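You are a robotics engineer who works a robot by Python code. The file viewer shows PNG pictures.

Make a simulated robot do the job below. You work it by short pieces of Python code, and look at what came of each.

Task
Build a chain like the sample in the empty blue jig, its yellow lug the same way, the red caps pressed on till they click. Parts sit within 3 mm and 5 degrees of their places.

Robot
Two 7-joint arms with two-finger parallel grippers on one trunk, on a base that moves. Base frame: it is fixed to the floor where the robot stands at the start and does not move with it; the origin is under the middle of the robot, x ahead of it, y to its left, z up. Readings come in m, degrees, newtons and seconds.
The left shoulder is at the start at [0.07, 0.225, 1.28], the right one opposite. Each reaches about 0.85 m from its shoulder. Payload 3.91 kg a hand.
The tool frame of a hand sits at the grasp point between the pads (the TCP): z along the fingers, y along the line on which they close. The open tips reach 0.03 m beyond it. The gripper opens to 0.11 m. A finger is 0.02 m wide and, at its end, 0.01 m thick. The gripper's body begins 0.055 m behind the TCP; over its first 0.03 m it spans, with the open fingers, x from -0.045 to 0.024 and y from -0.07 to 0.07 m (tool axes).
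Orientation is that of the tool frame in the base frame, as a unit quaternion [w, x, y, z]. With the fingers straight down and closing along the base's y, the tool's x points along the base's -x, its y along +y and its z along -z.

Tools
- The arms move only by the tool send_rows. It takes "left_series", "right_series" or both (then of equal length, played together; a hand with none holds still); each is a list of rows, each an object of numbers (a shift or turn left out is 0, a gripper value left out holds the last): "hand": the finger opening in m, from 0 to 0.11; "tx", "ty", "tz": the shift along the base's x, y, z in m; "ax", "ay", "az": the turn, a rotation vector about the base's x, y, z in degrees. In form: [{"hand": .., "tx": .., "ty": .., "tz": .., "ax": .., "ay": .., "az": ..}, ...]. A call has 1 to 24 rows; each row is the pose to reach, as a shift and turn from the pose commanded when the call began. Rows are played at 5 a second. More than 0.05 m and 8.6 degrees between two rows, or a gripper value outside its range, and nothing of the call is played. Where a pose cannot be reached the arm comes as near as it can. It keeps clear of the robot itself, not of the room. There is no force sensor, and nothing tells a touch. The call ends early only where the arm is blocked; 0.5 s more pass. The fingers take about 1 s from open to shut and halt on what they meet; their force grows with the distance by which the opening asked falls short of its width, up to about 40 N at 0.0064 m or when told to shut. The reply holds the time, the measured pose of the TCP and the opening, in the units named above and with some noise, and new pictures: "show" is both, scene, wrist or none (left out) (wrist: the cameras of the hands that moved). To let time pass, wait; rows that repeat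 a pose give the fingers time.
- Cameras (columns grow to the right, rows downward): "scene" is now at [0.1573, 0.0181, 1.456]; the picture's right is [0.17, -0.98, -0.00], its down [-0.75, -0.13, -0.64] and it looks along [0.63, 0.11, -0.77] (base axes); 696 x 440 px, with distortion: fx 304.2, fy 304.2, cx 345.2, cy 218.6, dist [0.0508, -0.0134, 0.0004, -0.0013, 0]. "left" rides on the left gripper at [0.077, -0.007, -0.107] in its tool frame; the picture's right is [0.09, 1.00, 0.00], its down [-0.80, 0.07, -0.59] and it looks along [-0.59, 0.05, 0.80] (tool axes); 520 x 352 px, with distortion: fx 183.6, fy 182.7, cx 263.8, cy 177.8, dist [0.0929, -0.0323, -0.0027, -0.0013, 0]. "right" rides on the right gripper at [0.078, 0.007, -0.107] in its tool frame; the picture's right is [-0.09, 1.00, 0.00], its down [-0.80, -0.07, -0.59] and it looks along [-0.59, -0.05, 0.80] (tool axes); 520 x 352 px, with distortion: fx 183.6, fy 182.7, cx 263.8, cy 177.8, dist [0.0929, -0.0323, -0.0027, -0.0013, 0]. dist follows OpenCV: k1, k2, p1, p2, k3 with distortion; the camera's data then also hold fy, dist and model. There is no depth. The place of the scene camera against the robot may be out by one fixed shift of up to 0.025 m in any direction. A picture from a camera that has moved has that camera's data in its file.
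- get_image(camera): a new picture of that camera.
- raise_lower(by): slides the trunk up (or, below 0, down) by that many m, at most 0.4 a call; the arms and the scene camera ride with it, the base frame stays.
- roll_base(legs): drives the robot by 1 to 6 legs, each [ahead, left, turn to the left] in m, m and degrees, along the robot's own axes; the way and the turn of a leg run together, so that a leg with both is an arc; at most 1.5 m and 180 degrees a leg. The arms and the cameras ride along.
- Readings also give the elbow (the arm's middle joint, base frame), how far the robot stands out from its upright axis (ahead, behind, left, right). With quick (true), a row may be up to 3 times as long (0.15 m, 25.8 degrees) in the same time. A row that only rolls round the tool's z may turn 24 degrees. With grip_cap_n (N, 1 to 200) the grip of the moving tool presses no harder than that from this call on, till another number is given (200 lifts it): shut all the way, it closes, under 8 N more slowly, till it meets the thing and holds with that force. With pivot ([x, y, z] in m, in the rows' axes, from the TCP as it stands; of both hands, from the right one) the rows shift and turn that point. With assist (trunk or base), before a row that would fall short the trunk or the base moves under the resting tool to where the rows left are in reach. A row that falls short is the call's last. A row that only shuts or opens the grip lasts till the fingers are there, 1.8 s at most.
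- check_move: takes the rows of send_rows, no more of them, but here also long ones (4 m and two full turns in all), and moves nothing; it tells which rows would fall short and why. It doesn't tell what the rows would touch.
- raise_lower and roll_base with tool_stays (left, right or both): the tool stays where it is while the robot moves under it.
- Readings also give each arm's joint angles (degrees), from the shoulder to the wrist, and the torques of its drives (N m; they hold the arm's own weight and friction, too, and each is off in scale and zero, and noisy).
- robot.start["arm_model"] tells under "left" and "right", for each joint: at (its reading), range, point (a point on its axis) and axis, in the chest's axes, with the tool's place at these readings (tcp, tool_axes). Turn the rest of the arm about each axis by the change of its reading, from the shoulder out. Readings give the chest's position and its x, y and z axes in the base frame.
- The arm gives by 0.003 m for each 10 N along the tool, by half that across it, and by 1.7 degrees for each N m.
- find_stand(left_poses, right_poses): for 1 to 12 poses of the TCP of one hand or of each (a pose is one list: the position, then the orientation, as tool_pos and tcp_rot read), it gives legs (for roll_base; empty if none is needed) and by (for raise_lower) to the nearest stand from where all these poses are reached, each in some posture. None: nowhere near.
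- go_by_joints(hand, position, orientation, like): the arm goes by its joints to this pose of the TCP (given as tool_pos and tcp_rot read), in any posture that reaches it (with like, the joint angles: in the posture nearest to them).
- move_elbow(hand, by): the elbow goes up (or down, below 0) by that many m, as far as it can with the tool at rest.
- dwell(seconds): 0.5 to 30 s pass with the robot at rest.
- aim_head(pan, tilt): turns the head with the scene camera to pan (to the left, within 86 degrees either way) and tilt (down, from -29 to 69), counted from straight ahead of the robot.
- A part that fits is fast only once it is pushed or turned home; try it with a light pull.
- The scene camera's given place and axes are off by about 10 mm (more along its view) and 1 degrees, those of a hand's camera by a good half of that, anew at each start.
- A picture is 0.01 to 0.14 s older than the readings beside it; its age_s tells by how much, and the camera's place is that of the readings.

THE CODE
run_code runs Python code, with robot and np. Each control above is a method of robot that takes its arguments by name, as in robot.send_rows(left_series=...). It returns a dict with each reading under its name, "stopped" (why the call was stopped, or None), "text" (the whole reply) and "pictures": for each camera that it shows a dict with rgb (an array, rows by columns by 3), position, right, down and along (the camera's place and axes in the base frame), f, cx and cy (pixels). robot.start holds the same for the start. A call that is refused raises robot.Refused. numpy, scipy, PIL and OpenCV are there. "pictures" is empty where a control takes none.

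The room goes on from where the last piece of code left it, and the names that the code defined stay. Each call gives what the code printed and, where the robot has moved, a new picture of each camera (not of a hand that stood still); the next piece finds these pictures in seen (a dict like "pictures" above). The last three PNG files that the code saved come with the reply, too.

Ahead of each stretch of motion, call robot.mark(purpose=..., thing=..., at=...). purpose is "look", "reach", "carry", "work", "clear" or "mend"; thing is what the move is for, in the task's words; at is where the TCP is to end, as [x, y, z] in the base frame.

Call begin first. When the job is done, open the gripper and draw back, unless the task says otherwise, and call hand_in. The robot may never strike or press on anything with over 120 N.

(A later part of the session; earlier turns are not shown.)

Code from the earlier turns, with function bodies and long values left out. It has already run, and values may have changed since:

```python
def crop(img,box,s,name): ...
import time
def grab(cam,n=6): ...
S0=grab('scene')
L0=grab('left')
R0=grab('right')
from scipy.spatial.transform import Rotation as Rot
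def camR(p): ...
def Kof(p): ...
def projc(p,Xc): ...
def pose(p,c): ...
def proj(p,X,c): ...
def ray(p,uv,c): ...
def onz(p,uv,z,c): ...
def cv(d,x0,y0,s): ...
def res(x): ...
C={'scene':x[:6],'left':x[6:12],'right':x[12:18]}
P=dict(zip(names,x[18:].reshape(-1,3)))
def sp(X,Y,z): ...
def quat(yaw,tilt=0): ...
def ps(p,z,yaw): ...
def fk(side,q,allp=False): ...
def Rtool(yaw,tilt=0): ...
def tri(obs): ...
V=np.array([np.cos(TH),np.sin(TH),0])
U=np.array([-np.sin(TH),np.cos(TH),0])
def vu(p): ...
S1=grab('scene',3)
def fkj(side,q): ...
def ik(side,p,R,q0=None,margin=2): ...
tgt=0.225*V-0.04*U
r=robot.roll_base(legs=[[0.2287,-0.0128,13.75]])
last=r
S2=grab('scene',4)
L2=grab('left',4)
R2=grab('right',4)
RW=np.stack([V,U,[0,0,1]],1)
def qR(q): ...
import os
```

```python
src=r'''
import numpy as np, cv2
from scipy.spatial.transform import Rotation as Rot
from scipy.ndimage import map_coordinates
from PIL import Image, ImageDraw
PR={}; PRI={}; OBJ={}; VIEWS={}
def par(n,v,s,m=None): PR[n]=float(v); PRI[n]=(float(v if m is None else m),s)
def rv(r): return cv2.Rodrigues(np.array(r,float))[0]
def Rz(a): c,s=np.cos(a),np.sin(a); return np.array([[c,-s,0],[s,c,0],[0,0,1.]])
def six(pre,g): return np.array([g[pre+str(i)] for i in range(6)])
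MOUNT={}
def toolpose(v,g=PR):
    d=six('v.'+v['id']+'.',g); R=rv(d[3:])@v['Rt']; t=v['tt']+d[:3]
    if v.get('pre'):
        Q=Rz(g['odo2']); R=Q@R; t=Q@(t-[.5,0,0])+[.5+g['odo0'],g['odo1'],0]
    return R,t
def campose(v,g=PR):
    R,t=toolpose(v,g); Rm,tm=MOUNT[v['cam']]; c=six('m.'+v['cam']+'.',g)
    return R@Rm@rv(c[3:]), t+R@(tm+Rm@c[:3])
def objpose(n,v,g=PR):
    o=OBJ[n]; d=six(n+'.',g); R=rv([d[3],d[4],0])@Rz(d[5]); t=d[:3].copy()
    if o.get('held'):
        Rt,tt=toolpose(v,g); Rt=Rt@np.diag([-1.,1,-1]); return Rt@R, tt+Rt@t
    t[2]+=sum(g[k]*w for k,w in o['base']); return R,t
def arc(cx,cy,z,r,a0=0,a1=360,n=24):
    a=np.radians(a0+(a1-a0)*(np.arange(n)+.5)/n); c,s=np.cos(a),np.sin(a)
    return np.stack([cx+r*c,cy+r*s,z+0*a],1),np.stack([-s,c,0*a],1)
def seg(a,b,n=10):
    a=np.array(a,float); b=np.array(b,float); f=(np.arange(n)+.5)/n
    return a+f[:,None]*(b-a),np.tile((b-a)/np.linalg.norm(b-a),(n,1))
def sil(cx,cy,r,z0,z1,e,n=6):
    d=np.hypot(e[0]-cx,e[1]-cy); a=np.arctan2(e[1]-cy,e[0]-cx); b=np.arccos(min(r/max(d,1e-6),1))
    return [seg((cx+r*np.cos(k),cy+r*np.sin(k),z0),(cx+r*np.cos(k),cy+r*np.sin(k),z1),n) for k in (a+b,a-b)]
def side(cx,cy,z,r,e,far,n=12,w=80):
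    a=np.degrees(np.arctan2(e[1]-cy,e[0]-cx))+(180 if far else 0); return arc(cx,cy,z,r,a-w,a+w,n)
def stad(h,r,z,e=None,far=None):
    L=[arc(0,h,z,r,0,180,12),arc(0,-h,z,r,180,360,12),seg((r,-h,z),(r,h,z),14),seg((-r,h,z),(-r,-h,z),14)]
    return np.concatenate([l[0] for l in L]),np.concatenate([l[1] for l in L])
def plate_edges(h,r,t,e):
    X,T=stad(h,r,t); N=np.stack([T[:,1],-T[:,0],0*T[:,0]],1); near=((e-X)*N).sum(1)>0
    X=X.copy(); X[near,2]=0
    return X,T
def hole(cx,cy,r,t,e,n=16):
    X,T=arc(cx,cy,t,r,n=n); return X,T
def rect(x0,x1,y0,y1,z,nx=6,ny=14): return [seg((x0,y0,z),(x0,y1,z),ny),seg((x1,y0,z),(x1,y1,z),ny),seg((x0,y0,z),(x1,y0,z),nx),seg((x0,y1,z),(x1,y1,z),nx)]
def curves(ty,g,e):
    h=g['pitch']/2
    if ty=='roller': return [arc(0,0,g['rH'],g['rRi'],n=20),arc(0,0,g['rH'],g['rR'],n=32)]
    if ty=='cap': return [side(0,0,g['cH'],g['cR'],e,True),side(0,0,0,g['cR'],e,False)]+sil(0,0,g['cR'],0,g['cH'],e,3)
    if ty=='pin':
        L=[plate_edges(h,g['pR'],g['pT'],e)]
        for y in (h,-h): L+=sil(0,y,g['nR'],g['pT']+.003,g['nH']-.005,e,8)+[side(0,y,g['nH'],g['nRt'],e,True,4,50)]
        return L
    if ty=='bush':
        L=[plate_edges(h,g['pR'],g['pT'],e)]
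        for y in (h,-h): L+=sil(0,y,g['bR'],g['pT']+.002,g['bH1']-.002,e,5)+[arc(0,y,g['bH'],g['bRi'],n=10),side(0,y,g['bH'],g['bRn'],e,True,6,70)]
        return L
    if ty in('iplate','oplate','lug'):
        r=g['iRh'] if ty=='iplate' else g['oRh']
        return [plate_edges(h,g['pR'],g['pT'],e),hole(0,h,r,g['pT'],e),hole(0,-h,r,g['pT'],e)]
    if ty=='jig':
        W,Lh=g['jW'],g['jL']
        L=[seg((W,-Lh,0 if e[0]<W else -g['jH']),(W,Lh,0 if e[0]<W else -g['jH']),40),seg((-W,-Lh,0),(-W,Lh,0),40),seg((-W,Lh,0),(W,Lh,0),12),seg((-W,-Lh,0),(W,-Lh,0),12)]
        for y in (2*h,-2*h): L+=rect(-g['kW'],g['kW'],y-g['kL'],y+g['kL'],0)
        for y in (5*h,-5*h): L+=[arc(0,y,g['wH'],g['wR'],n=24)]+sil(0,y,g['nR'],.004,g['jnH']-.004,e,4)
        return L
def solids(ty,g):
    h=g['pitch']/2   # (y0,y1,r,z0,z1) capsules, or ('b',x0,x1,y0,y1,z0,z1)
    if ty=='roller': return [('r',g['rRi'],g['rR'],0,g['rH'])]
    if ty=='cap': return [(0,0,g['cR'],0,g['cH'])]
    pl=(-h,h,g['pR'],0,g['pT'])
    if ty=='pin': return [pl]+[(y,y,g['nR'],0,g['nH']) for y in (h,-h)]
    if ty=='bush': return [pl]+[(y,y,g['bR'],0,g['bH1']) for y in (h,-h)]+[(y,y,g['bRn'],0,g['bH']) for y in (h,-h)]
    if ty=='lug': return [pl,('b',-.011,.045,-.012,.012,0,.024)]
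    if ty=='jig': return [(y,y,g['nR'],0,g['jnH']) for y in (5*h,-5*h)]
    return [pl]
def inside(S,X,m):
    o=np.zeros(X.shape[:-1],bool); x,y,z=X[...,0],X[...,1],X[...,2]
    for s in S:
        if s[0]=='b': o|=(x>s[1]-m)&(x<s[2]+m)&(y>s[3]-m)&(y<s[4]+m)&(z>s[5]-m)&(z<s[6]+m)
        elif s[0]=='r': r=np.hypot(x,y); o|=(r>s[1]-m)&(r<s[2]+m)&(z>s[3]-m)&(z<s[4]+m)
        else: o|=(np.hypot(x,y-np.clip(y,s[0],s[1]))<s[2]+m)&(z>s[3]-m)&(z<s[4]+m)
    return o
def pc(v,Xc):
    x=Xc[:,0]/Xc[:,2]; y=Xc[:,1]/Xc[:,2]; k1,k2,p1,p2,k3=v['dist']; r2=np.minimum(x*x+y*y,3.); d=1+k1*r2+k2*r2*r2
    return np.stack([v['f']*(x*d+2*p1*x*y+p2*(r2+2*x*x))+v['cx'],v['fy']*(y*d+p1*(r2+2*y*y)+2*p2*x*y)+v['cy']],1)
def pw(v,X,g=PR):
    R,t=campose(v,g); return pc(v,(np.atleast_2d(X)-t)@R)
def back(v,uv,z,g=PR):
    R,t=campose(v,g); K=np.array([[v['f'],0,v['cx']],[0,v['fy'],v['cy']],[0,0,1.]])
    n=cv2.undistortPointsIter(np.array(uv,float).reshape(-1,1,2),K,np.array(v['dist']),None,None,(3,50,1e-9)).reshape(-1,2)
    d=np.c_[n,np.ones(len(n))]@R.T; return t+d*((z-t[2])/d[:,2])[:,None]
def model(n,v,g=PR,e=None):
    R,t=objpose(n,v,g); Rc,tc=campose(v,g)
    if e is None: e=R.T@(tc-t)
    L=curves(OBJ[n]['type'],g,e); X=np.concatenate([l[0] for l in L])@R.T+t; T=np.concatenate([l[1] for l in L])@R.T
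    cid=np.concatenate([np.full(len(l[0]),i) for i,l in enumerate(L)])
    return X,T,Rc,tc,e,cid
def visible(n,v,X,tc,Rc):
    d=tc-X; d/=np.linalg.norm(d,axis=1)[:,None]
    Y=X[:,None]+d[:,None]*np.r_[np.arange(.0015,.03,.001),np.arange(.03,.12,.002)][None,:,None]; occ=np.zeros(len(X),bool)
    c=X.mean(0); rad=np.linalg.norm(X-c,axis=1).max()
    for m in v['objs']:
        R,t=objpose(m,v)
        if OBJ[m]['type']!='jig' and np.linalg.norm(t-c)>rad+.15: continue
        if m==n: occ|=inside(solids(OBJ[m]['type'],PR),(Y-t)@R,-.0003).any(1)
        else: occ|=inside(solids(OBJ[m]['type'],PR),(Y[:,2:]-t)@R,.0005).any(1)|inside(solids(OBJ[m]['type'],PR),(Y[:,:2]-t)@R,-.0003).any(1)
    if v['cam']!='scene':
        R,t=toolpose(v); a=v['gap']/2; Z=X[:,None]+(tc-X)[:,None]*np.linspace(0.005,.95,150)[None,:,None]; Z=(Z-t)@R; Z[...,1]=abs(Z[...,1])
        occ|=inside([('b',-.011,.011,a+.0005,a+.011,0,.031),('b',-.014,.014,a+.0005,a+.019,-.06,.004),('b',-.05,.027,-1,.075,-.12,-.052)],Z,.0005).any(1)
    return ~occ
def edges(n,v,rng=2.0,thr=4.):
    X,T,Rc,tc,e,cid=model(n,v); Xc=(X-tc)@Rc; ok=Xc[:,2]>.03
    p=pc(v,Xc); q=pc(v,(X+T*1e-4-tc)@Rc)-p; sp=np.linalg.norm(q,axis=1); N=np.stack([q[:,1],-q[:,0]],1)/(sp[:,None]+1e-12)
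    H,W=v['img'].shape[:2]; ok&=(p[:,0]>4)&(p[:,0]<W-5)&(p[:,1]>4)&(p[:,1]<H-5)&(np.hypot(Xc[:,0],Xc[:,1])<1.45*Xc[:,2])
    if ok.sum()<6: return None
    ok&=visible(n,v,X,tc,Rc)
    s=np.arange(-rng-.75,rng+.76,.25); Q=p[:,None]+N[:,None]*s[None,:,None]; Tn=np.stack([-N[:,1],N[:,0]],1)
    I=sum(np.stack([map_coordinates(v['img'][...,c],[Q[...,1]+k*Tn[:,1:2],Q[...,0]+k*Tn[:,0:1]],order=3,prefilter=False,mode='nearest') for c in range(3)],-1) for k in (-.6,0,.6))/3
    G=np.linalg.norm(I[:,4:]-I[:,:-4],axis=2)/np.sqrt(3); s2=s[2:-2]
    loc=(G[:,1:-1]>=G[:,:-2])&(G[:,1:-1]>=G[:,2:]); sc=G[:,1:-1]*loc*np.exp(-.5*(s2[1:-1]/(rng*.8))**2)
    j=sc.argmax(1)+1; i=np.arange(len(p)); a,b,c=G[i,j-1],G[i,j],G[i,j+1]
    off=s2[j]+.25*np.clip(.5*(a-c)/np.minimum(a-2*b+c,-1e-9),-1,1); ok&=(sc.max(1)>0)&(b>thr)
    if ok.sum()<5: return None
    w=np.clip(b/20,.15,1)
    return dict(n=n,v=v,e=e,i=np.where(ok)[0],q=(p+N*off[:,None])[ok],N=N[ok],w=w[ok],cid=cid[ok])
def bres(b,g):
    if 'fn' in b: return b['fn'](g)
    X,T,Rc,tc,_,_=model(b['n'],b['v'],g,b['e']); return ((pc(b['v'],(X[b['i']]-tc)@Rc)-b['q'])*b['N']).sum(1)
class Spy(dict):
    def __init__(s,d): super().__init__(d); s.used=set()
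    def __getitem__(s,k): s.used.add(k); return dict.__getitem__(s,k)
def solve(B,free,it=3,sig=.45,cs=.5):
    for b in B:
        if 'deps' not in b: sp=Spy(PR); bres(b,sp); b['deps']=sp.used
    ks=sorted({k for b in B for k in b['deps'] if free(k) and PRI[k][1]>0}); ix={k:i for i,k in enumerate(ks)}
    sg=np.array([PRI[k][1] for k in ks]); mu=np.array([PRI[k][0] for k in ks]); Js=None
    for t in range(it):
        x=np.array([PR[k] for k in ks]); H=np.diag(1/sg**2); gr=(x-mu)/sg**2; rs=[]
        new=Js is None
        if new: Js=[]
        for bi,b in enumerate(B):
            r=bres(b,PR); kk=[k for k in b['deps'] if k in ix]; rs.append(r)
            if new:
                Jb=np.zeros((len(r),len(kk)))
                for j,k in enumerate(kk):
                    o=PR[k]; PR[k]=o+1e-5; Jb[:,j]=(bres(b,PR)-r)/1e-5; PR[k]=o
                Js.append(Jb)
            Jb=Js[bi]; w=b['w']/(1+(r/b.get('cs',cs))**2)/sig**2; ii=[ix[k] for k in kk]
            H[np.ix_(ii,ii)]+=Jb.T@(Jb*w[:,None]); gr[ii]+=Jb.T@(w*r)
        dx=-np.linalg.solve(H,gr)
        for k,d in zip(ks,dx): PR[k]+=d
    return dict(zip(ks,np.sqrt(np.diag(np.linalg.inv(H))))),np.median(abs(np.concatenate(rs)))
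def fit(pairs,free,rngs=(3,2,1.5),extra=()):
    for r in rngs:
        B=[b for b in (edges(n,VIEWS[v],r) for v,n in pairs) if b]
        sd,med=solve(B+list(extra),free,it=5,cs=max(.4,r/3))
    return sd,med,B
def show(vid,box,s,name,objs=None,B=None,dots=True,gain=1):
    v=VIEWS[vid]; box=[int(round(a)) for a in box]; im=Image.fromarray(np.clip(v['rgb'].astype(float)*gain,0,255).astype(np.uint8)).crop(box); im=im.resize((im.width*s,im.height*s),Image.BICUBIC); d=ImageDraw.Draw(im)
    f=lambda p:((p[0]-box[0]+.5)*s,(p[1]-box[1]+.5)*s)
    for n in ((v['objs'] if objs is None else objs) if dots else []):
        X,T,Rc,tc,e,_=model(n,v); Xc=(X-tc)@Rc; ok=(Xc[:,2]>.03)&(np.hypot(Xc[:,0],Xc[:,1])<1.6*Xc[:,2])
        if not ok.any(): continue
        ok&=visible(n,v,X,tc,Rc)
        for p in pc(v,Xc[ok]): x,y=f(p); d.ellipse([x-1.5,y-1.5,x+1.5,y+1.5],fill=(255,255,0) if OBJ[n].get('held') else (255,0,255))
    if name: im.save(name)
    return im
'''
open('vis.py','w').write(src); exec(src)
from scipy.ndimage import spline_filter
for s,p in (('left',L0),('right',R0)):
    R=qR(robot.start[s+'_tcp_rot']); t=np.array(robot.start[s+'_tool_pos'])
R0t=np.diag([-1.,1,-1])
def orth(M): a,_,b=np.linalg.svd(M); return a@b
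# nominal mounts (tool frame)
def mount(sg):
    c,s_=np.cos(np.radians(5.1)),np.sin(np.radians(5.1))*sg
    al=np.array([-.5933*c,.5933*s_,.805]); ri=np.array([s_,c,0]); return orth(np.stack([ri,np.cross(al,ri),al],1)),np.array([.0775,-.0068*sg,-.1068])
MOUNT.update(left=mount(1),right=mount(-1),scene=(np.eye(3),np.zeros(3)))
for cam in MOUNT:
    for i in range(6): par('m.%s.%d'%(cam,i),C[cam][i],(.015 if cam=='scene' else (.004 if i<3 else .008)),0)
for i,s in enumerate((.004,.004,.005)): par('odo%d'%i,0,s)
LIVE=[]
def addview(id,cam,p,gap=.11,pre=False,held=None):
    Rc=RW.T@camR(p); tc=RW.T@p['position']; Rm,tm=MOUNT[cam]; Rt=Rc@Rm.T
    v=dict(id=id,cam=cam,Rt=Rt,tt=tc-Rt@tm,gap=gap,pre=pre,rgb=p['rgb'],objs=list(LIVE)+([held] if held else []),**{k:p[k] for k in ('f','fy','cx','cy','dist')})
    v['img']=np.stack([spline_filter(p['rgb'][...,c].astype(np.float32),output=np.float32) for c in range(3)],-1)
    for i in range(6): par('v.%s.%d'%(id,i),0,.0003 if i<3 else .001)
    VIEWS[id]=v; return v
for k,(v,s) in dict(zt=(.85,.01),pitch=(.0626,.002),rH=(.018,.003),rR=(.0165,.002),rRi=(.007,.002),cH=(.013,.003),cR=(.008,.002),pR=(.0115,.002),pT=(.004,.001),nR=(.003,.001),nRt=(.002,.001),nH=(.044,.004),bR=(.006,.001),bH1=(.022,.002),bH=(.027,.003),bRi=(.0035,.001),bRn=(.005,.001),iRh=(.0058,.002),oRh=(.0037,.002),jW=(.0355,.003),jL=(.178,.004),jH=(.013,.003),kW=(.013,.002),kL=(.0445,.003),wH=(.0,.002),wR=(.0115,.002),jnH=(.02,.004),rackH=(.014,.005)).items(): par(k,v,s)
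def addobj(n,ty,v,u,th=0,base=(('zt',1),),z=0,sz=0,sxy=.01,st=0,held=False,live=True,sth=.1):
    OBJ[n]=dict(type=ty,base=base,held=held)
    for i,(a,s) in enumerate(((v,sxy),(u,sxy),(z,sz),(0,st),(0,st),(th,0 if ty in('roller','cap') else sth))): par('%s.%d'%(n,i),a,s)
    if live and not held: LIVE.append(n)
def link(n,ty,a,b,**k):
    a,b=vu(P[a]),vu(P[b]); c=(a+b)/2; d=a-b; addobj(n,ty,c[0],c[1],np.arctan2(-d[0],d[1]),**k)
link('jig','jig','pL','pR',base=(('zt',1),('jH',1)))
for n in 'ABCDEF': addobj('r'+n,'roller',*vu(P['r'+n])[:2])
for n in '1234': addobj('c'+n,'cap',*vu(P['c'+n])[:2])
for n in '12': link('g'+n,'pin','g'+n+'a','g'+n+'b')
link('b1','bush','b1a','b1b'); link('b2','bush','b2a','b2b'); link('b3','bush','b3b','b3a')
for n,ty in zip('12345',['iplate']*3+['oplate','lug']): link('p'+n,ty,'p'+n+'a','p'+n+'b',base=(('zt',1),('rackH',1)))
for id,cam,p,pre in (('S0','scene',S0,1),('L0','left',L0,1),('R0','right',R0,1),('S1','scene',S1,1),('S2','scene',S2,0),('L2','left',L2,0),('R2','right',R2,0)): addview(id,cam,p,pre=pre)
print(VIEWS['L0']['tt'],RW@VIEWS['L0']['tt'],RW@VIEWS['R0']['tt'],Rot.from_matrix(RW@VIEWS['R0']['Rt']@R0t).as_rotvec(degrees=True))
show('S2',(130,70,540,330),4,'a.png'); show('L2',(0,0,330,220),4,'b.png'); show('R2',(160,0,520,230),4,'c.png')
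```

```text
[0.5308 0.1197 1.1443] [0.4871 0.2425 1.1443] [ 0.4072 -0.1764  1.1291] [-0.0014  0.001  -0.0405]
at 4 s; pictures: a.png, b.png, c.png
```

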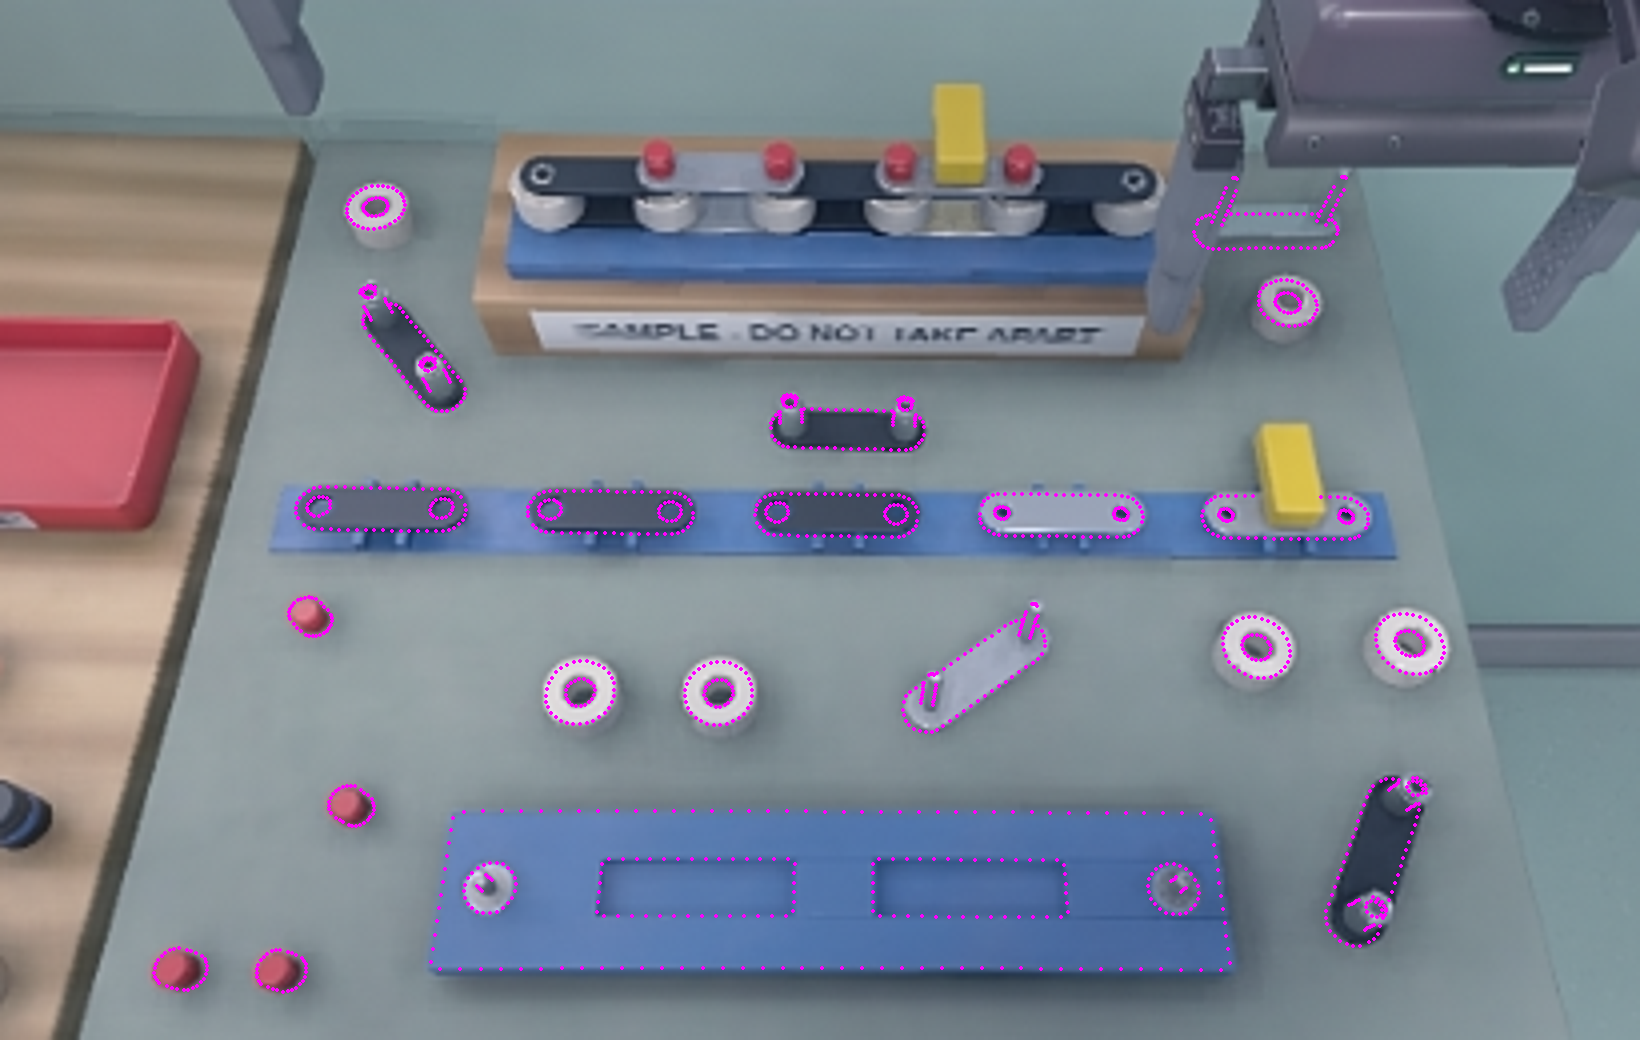

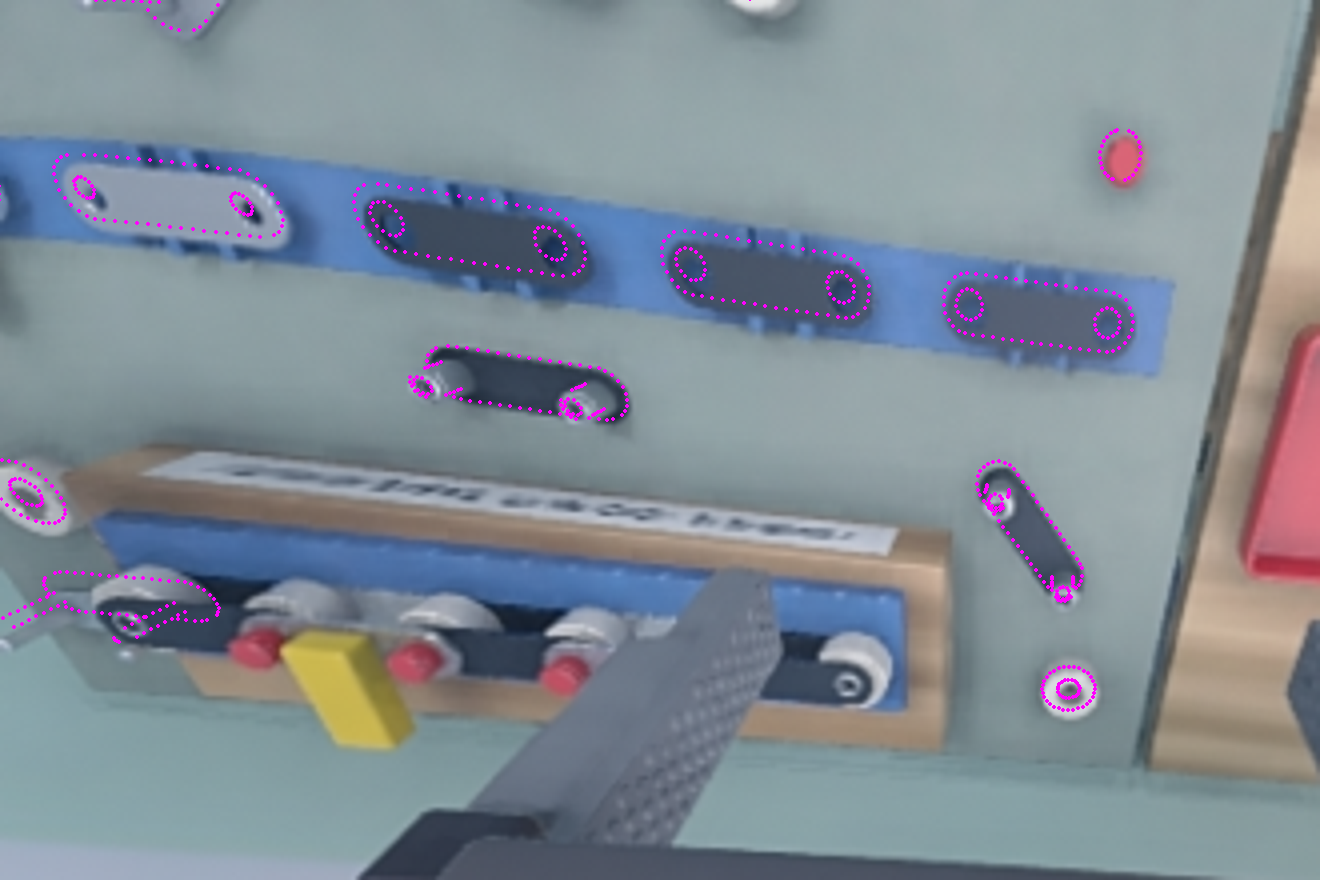

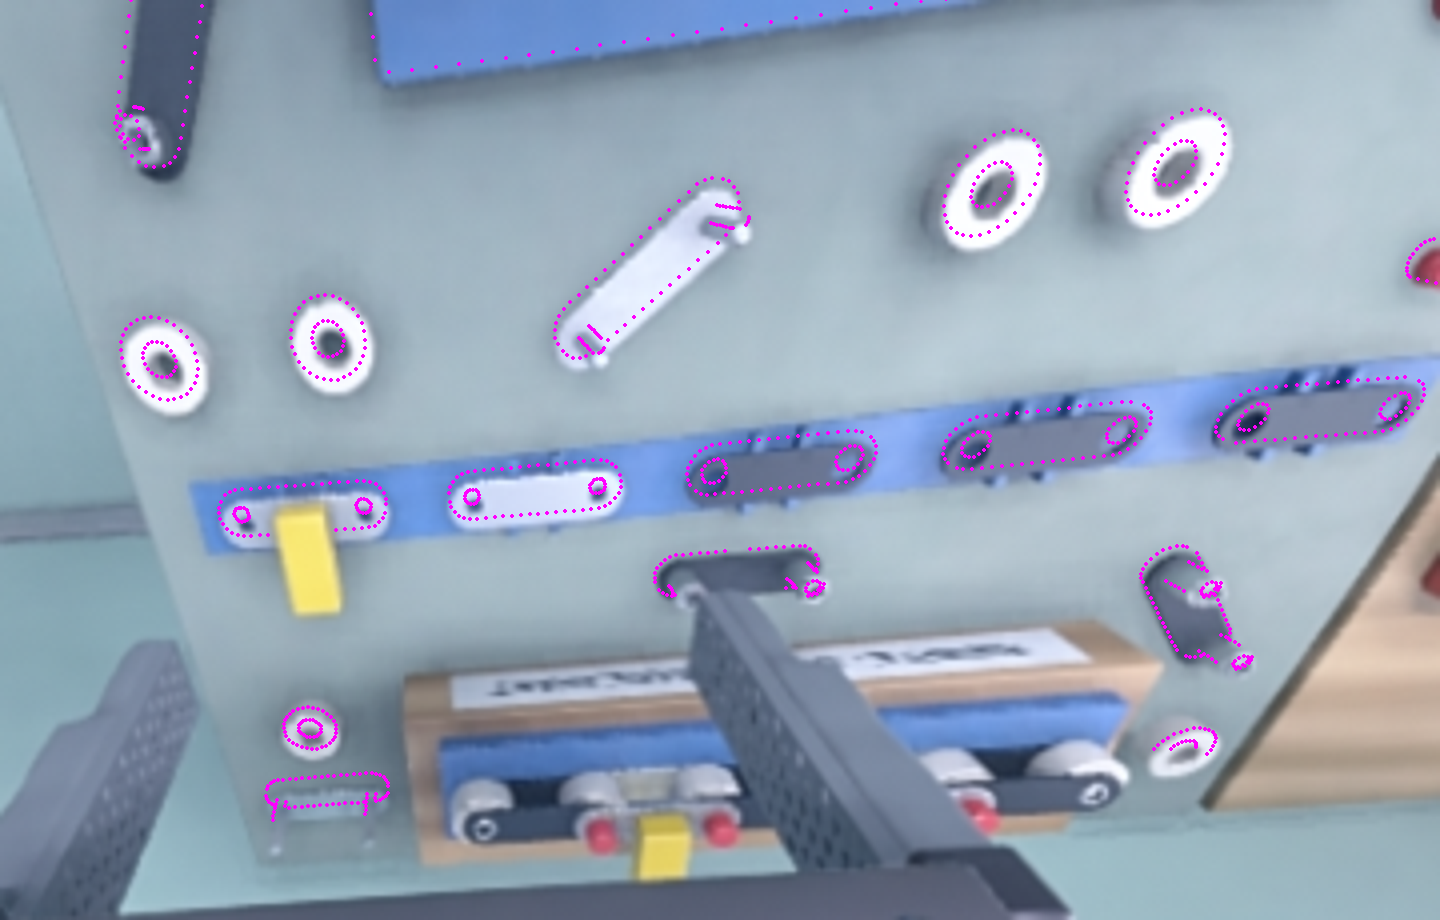

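```python
for i in range(3): PRI['v.S0.%d'%i]=(0,.005)
SHAPE='zt pitch rH rR rRi cH cR pR pT nR nRt nH bR bH1 bH bRi bRn iRh oRh jW jL jH kW kL wH wR jnH rackH'.split()
pairs=[(v,n) for v in VIEWS for n in LIVE if not(n=='g2' and v in('L2','L0','R0','S2')) and not (n=='rF' and v in('L0','R0'))]
t0=time.time()
sd,med,B=fit(pairs,lambda k:k not in SHAPE or k in('zt','rackH','rH','jH'),rngs=(4,3)); print(med,time.time()-t0)
sd,med,B=fit(pairs,lambda k:True,rngs=(2,1.5)); print(med,time.time()-t0)
def rep(sd,objs=None,views=()):
    print(' '.join('%s=%.2f(%.2f)'%(k,PR[k]*1e3,sd.get(k,0)*1e3) for k in SHAPE))
    for c in MOUNT: print(c,(six('m.%s.'%c,PR)*1e3).round(2),np.round([sd.get('m.%s.%d'%(c,i),0)*1e3 for i in range(6)],2))
    print('odo',[round(PR['odo%d'%i]*1e3,2) for i in range(3)])
    for n in (LIVE if objs is None else objs): d=six(n+'.',PR); print(n,(d[:3]*1e3).round(2),np.degrees(d[3:]).round(2),round(sd.get(n+'.0',0)*1e3,2),round(sd.get(n+'.1',0)*1e3,2))
    for v in views: print(v,(six('v.%s.'%v,PR)*1e3).round(2))
rep(sd,views=VIEWS)
show('L0',(20,0,380,240),4,'a.png'); show('L2',(0,0,330,220),4,'b.png'); show('R2',(160,0,520,230),4,'c.png')
```

```text
0.3284248593458278 6.151912212371826
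0.15380112086968883 13.389837980270386
zt=852.83(3.48) pitch=62.24(0.38) rH=16.98(0.17) rR=17.70(0.11) rRi=7.65(0.06) cH=10.39(0.29) cR=7.75(0.07) pR=12.19(0.08) pT=2.44(0.13) nR=3.91(0.07) nRt=2.90(0.40) nH=39.93(0.62) bR=7.27(0.07) bH1=22.00(2.00) bH=26.64(0.21) bRi=3.31(0.07) bRn=3.39(0.12) iRh=5.76(0.07) oRh=3.41(0.07) jW=35.48(0.22) jL=177.69(1.07) jH=12.49(0.20) kW=13.39(0.11) kL=44.51(0.29) wH=0.51(0.21) wR=11.01(0.09) jnH=20.00(4.00) rackH=11.65(0.15)
left [ 0.02 -0.8   0.42 -0.71  4.45 -6.32] [2.11 2.2  2.42 1.24 2.18 2.83]
right [ 0.31 -3.65 -4.5  -2.31 -4.05  4.81] [2.13 2.2  2.43 1.02 2.17 2.82]
scene [ 6.58  1.09 12.23 -6.74 15.98 -1.23] [2.01 2.16 3.06 0.87 1.91 2.97]
odo [np.float64(1.96), np.float64(1.52), np.float64(0.27)]
jig [493.67 -40.34   0.  ] [ 0.    0.   -0.04] 1.87 1.78
rA [587.82  84.04   0.  ] [0. 0. 0.] 1.74 1.8
rB [587.84  16.78   0.  ] [0. 0. 0.] 1.72 1.72
rC [ 613.87 -250.4     0.  ] [0. 0. 0.] 1.9 2.26
rD [ 616.77 -327.09    0.  ] [0. 0. 0.] 2.03 2.58
rE [893.79 232.71   0.  ] [0. 0. 0.] 2.52 2.42
rF [ 831.89 -299.72    0.  ] [0. 0. 0.] 2.36 2.57
c1 [460.65 247.24   0.  ] [0. 0. 0.] 2.14 2.35
c2 [459.39 203.79   0.  ] [0. 0. 0.] 2.09 2.2
c3 [534.06 187.51   0.  ] [0. 0. 0.] 1.9 2.09
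c4 [632.7  225.63   0.  ] [0. 0. 0.] 1.88 2.21
g1 [ 605.18 -112.14    0.  ] [ 0.    0.   36.89] 1.75 1.83
g2 [ 905.99 -303.69    0.  ] [ 0.    0.   -1.82] 2.65 2.67
b1 [ 511.63 -295.53    0.  ] [ 0.    0.   62.35] 2.07 2.47
b2 [750.45 -45.5    0.  ] [ 0.    0.   -1.39] 1.88 1.78
b3 [798.89 201.48   0.  ] [  0.     0.   -51.69] 2.14 2.2
p1 [691.3  196.64   0.  ] [0.   0.   0.54] 1.89 2.11
p2 [691.28  77.82   0.  ] [0.   0.   0.44] 1.78 1.8
p3 [691.22 -40.61   0.  ] [0.   0.   0.26] 1.76 1.74
p4 [ 691.64 -159.1     0.  ] [0.   0.   0.06] 1.84 1.96
p5 [ 691.65 -277.8     0.  ] [0.   0.   0.02] 1.99 2.38
S0 [-2.9  -0.99 -0.8   0.17  0.01  0.05]
L0 [ 0.02 -0.06 -0.2  -0.15  0.42 -0.18]
R0 [ 0.35  0.33 -0.01 -0.53  0.51 -0.7 ]
S1 [-0.35 -0.26  0.17 -0.53  0.03 -0.54]
S2 [ 0.29  0.34 -0.18  0.28  0.11  0.5 ]
L2 [-0.04  0.06  0.2   0.25 -0.39  0.3 ]
R2 [-0.29 -0.41  0.02  0.63 -0.43  0.59]
at 4 s; pictures: a.png, b.png, c.png
```

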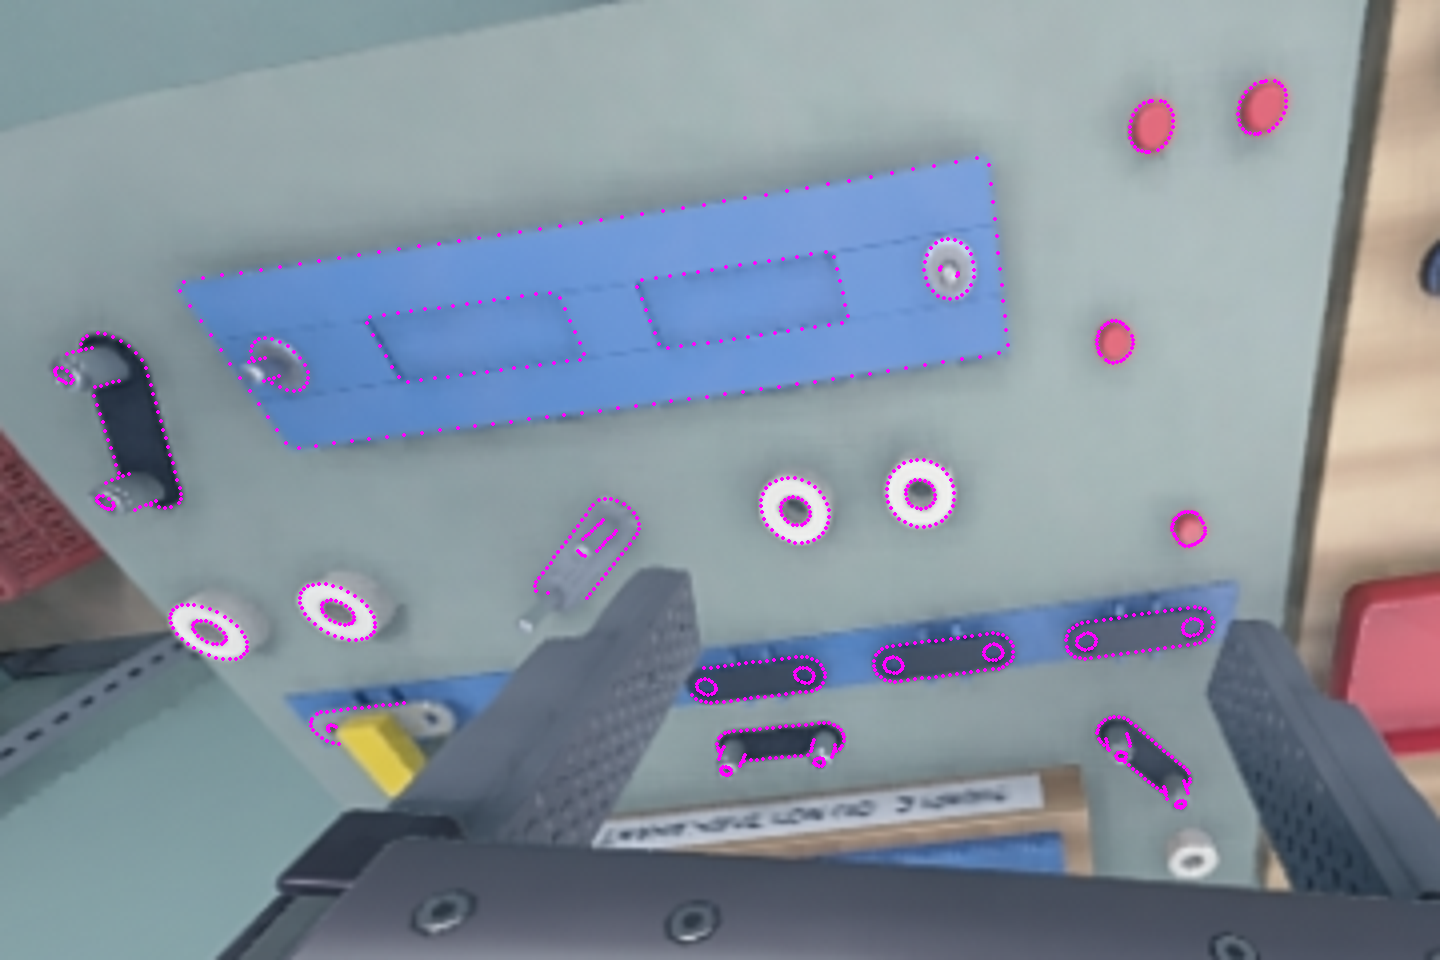

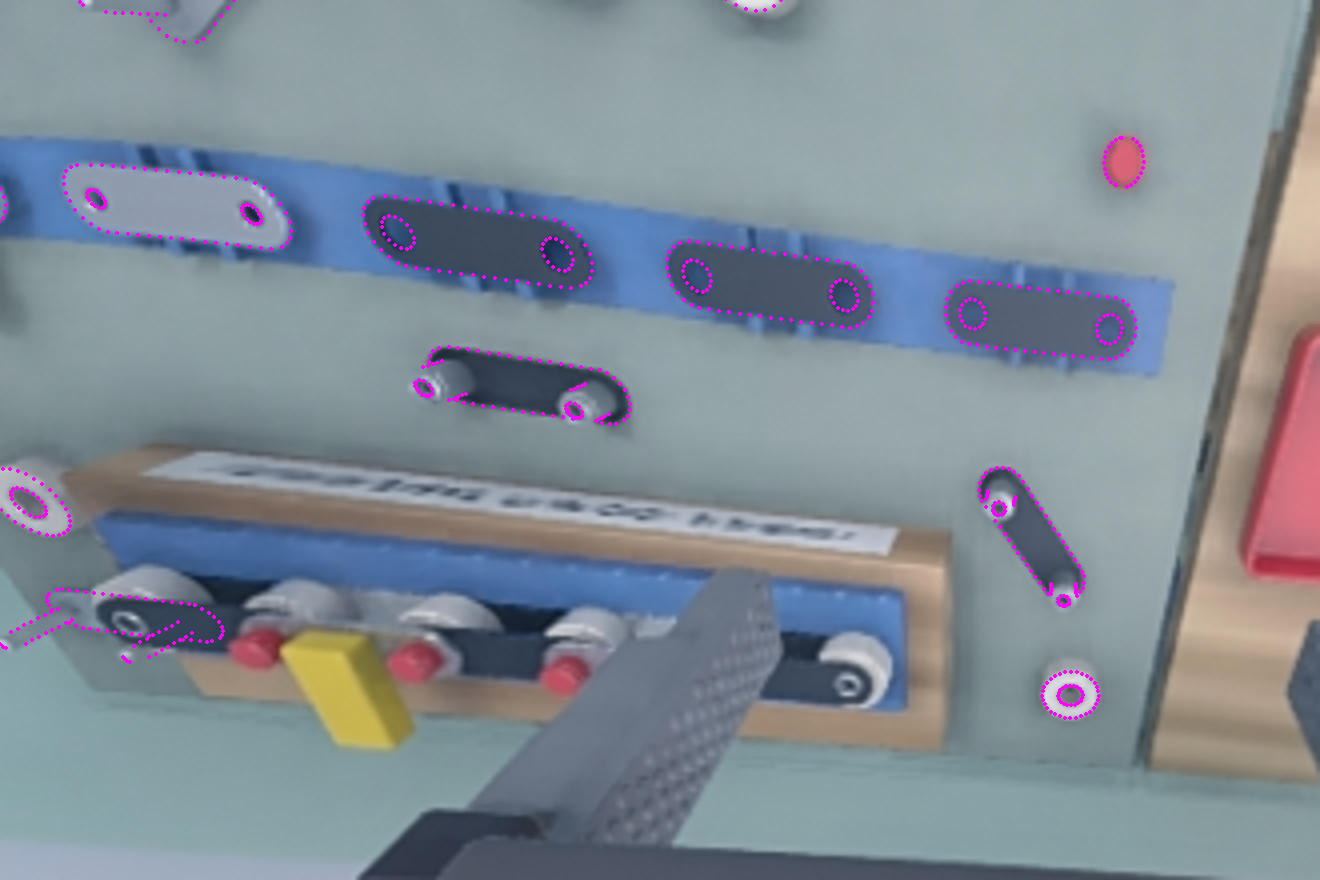

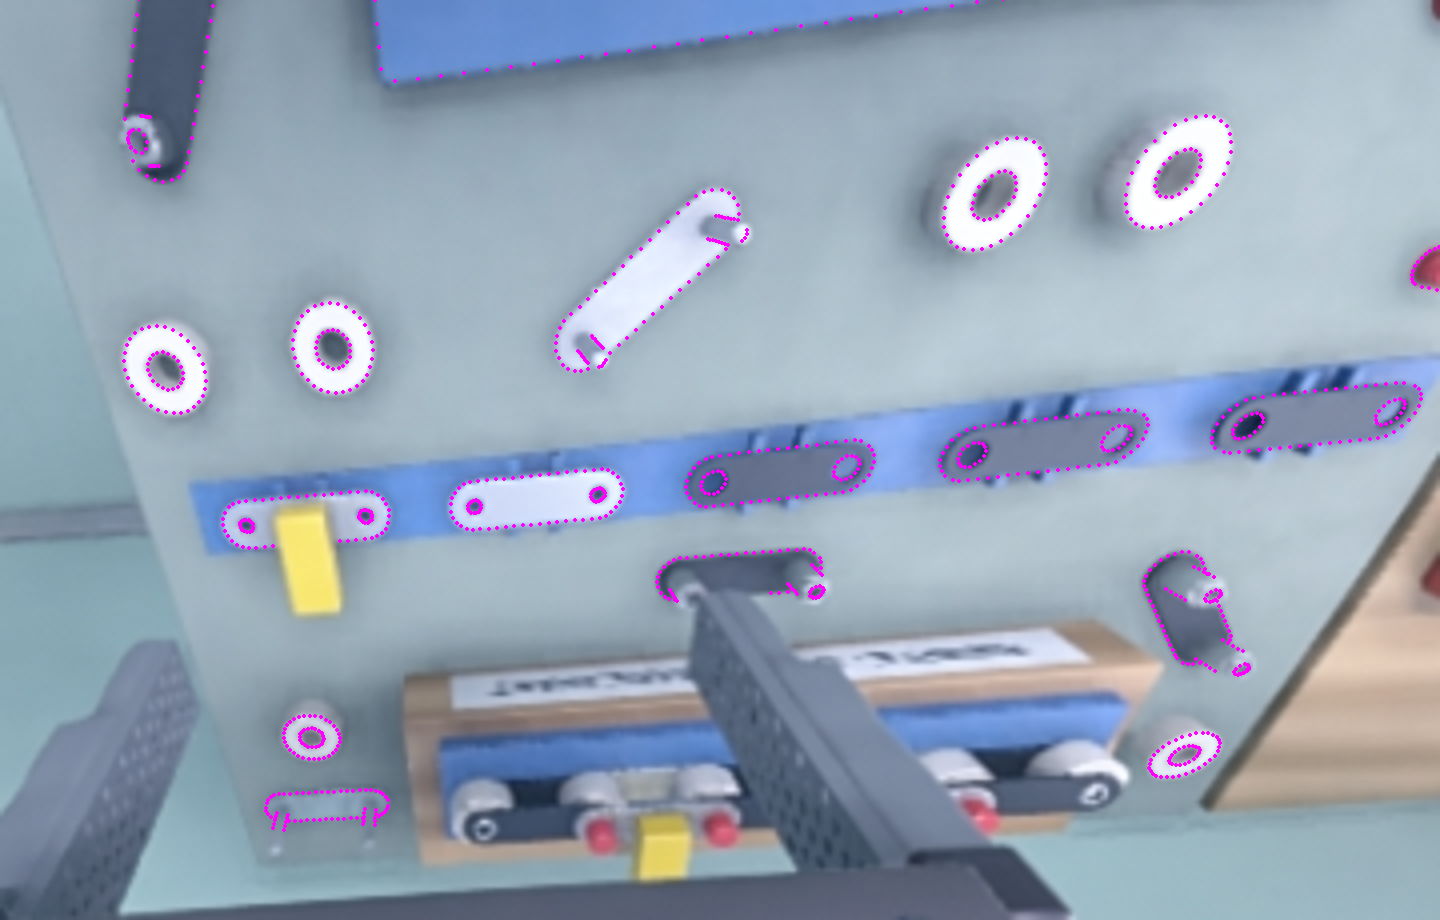

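```python
def tool2px(v,X,g=PR):
    Rm,tm=MOUNT[v['cam']]; c=six('m.'+v['cam']+'.',g); return pc(v,(np.atleast_2d(X)-(tm+Rm@c[:3]))@(Rm@rv(c[3:])))
def fingerview(vid,sgn,s=12,w=36):
    v=VIEWS[vid]; a=v['gap']/2
    X=np.array([(x,sgn*y,z) for z in (.03,0.0) for x in (.01,-.01) for y in (a,a+.01)]); p=tool2px(v,X); c=p[:4].mean(0)+[sgn*6,14]
    box=[int(c[0]-w),int(c[1]-w),int(c[0]+w),int(c[1]+w)]; im=show(vid,box,s,None,dots=False); d=ImageDraw.Draw(im)
    for q in p: x,y=(q[0]-box[0]+.5)*s,(q[1]-box[1]+.5)*s; d.ellipse([x-3,y-3,x+3,y+3],fill=(255,0,0))
    print(vid,sgn,box); return im
def tile(ims,name,cols=None):
    cols=cols or len(ims); w=max(i.width for i in ims); h=max(i.height for i in ims); o=Image.new('RGB',(w*cols,h*((len(ims)+cols-1)//cols)))
    for k,i in enumerate(ims): o.paste(i,(w*(k%cols),h*(k//cols)))
    o.save(name)
tile([fingerview('R0',-1,10),fingerview('R0',1,10),fingerview('R2',-1,10),fingerview('R2',1,10)],'a.png',2)
tile([fingerview('L0',-1,10),fingerview('L0',1,10),fingerview('L2',-1,10),fingerview('L2',1,10)],'b.png',2)
tile([show('S2',(400,60,560,170),6,None,dots=False),show('S2',(60,10,220,120),6,None,dots=False)],'c.png')
```

```text
R0 -1 [154, 143, 226, 215]
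R0 1 [305, 131, 377, 203]
R2 -1 [154, 143, 226, 215]
R2 1 [305, 131, 377, 203]
L0 -1 [147, 127, 219, 199]
L0 1 [302, 140, 374, 212]
L2 -1 [147, 127, 219, 199]
L2 1 [302, 140, 374, 212]
at 4 s; pictures: a.png, b.png, c.png
```

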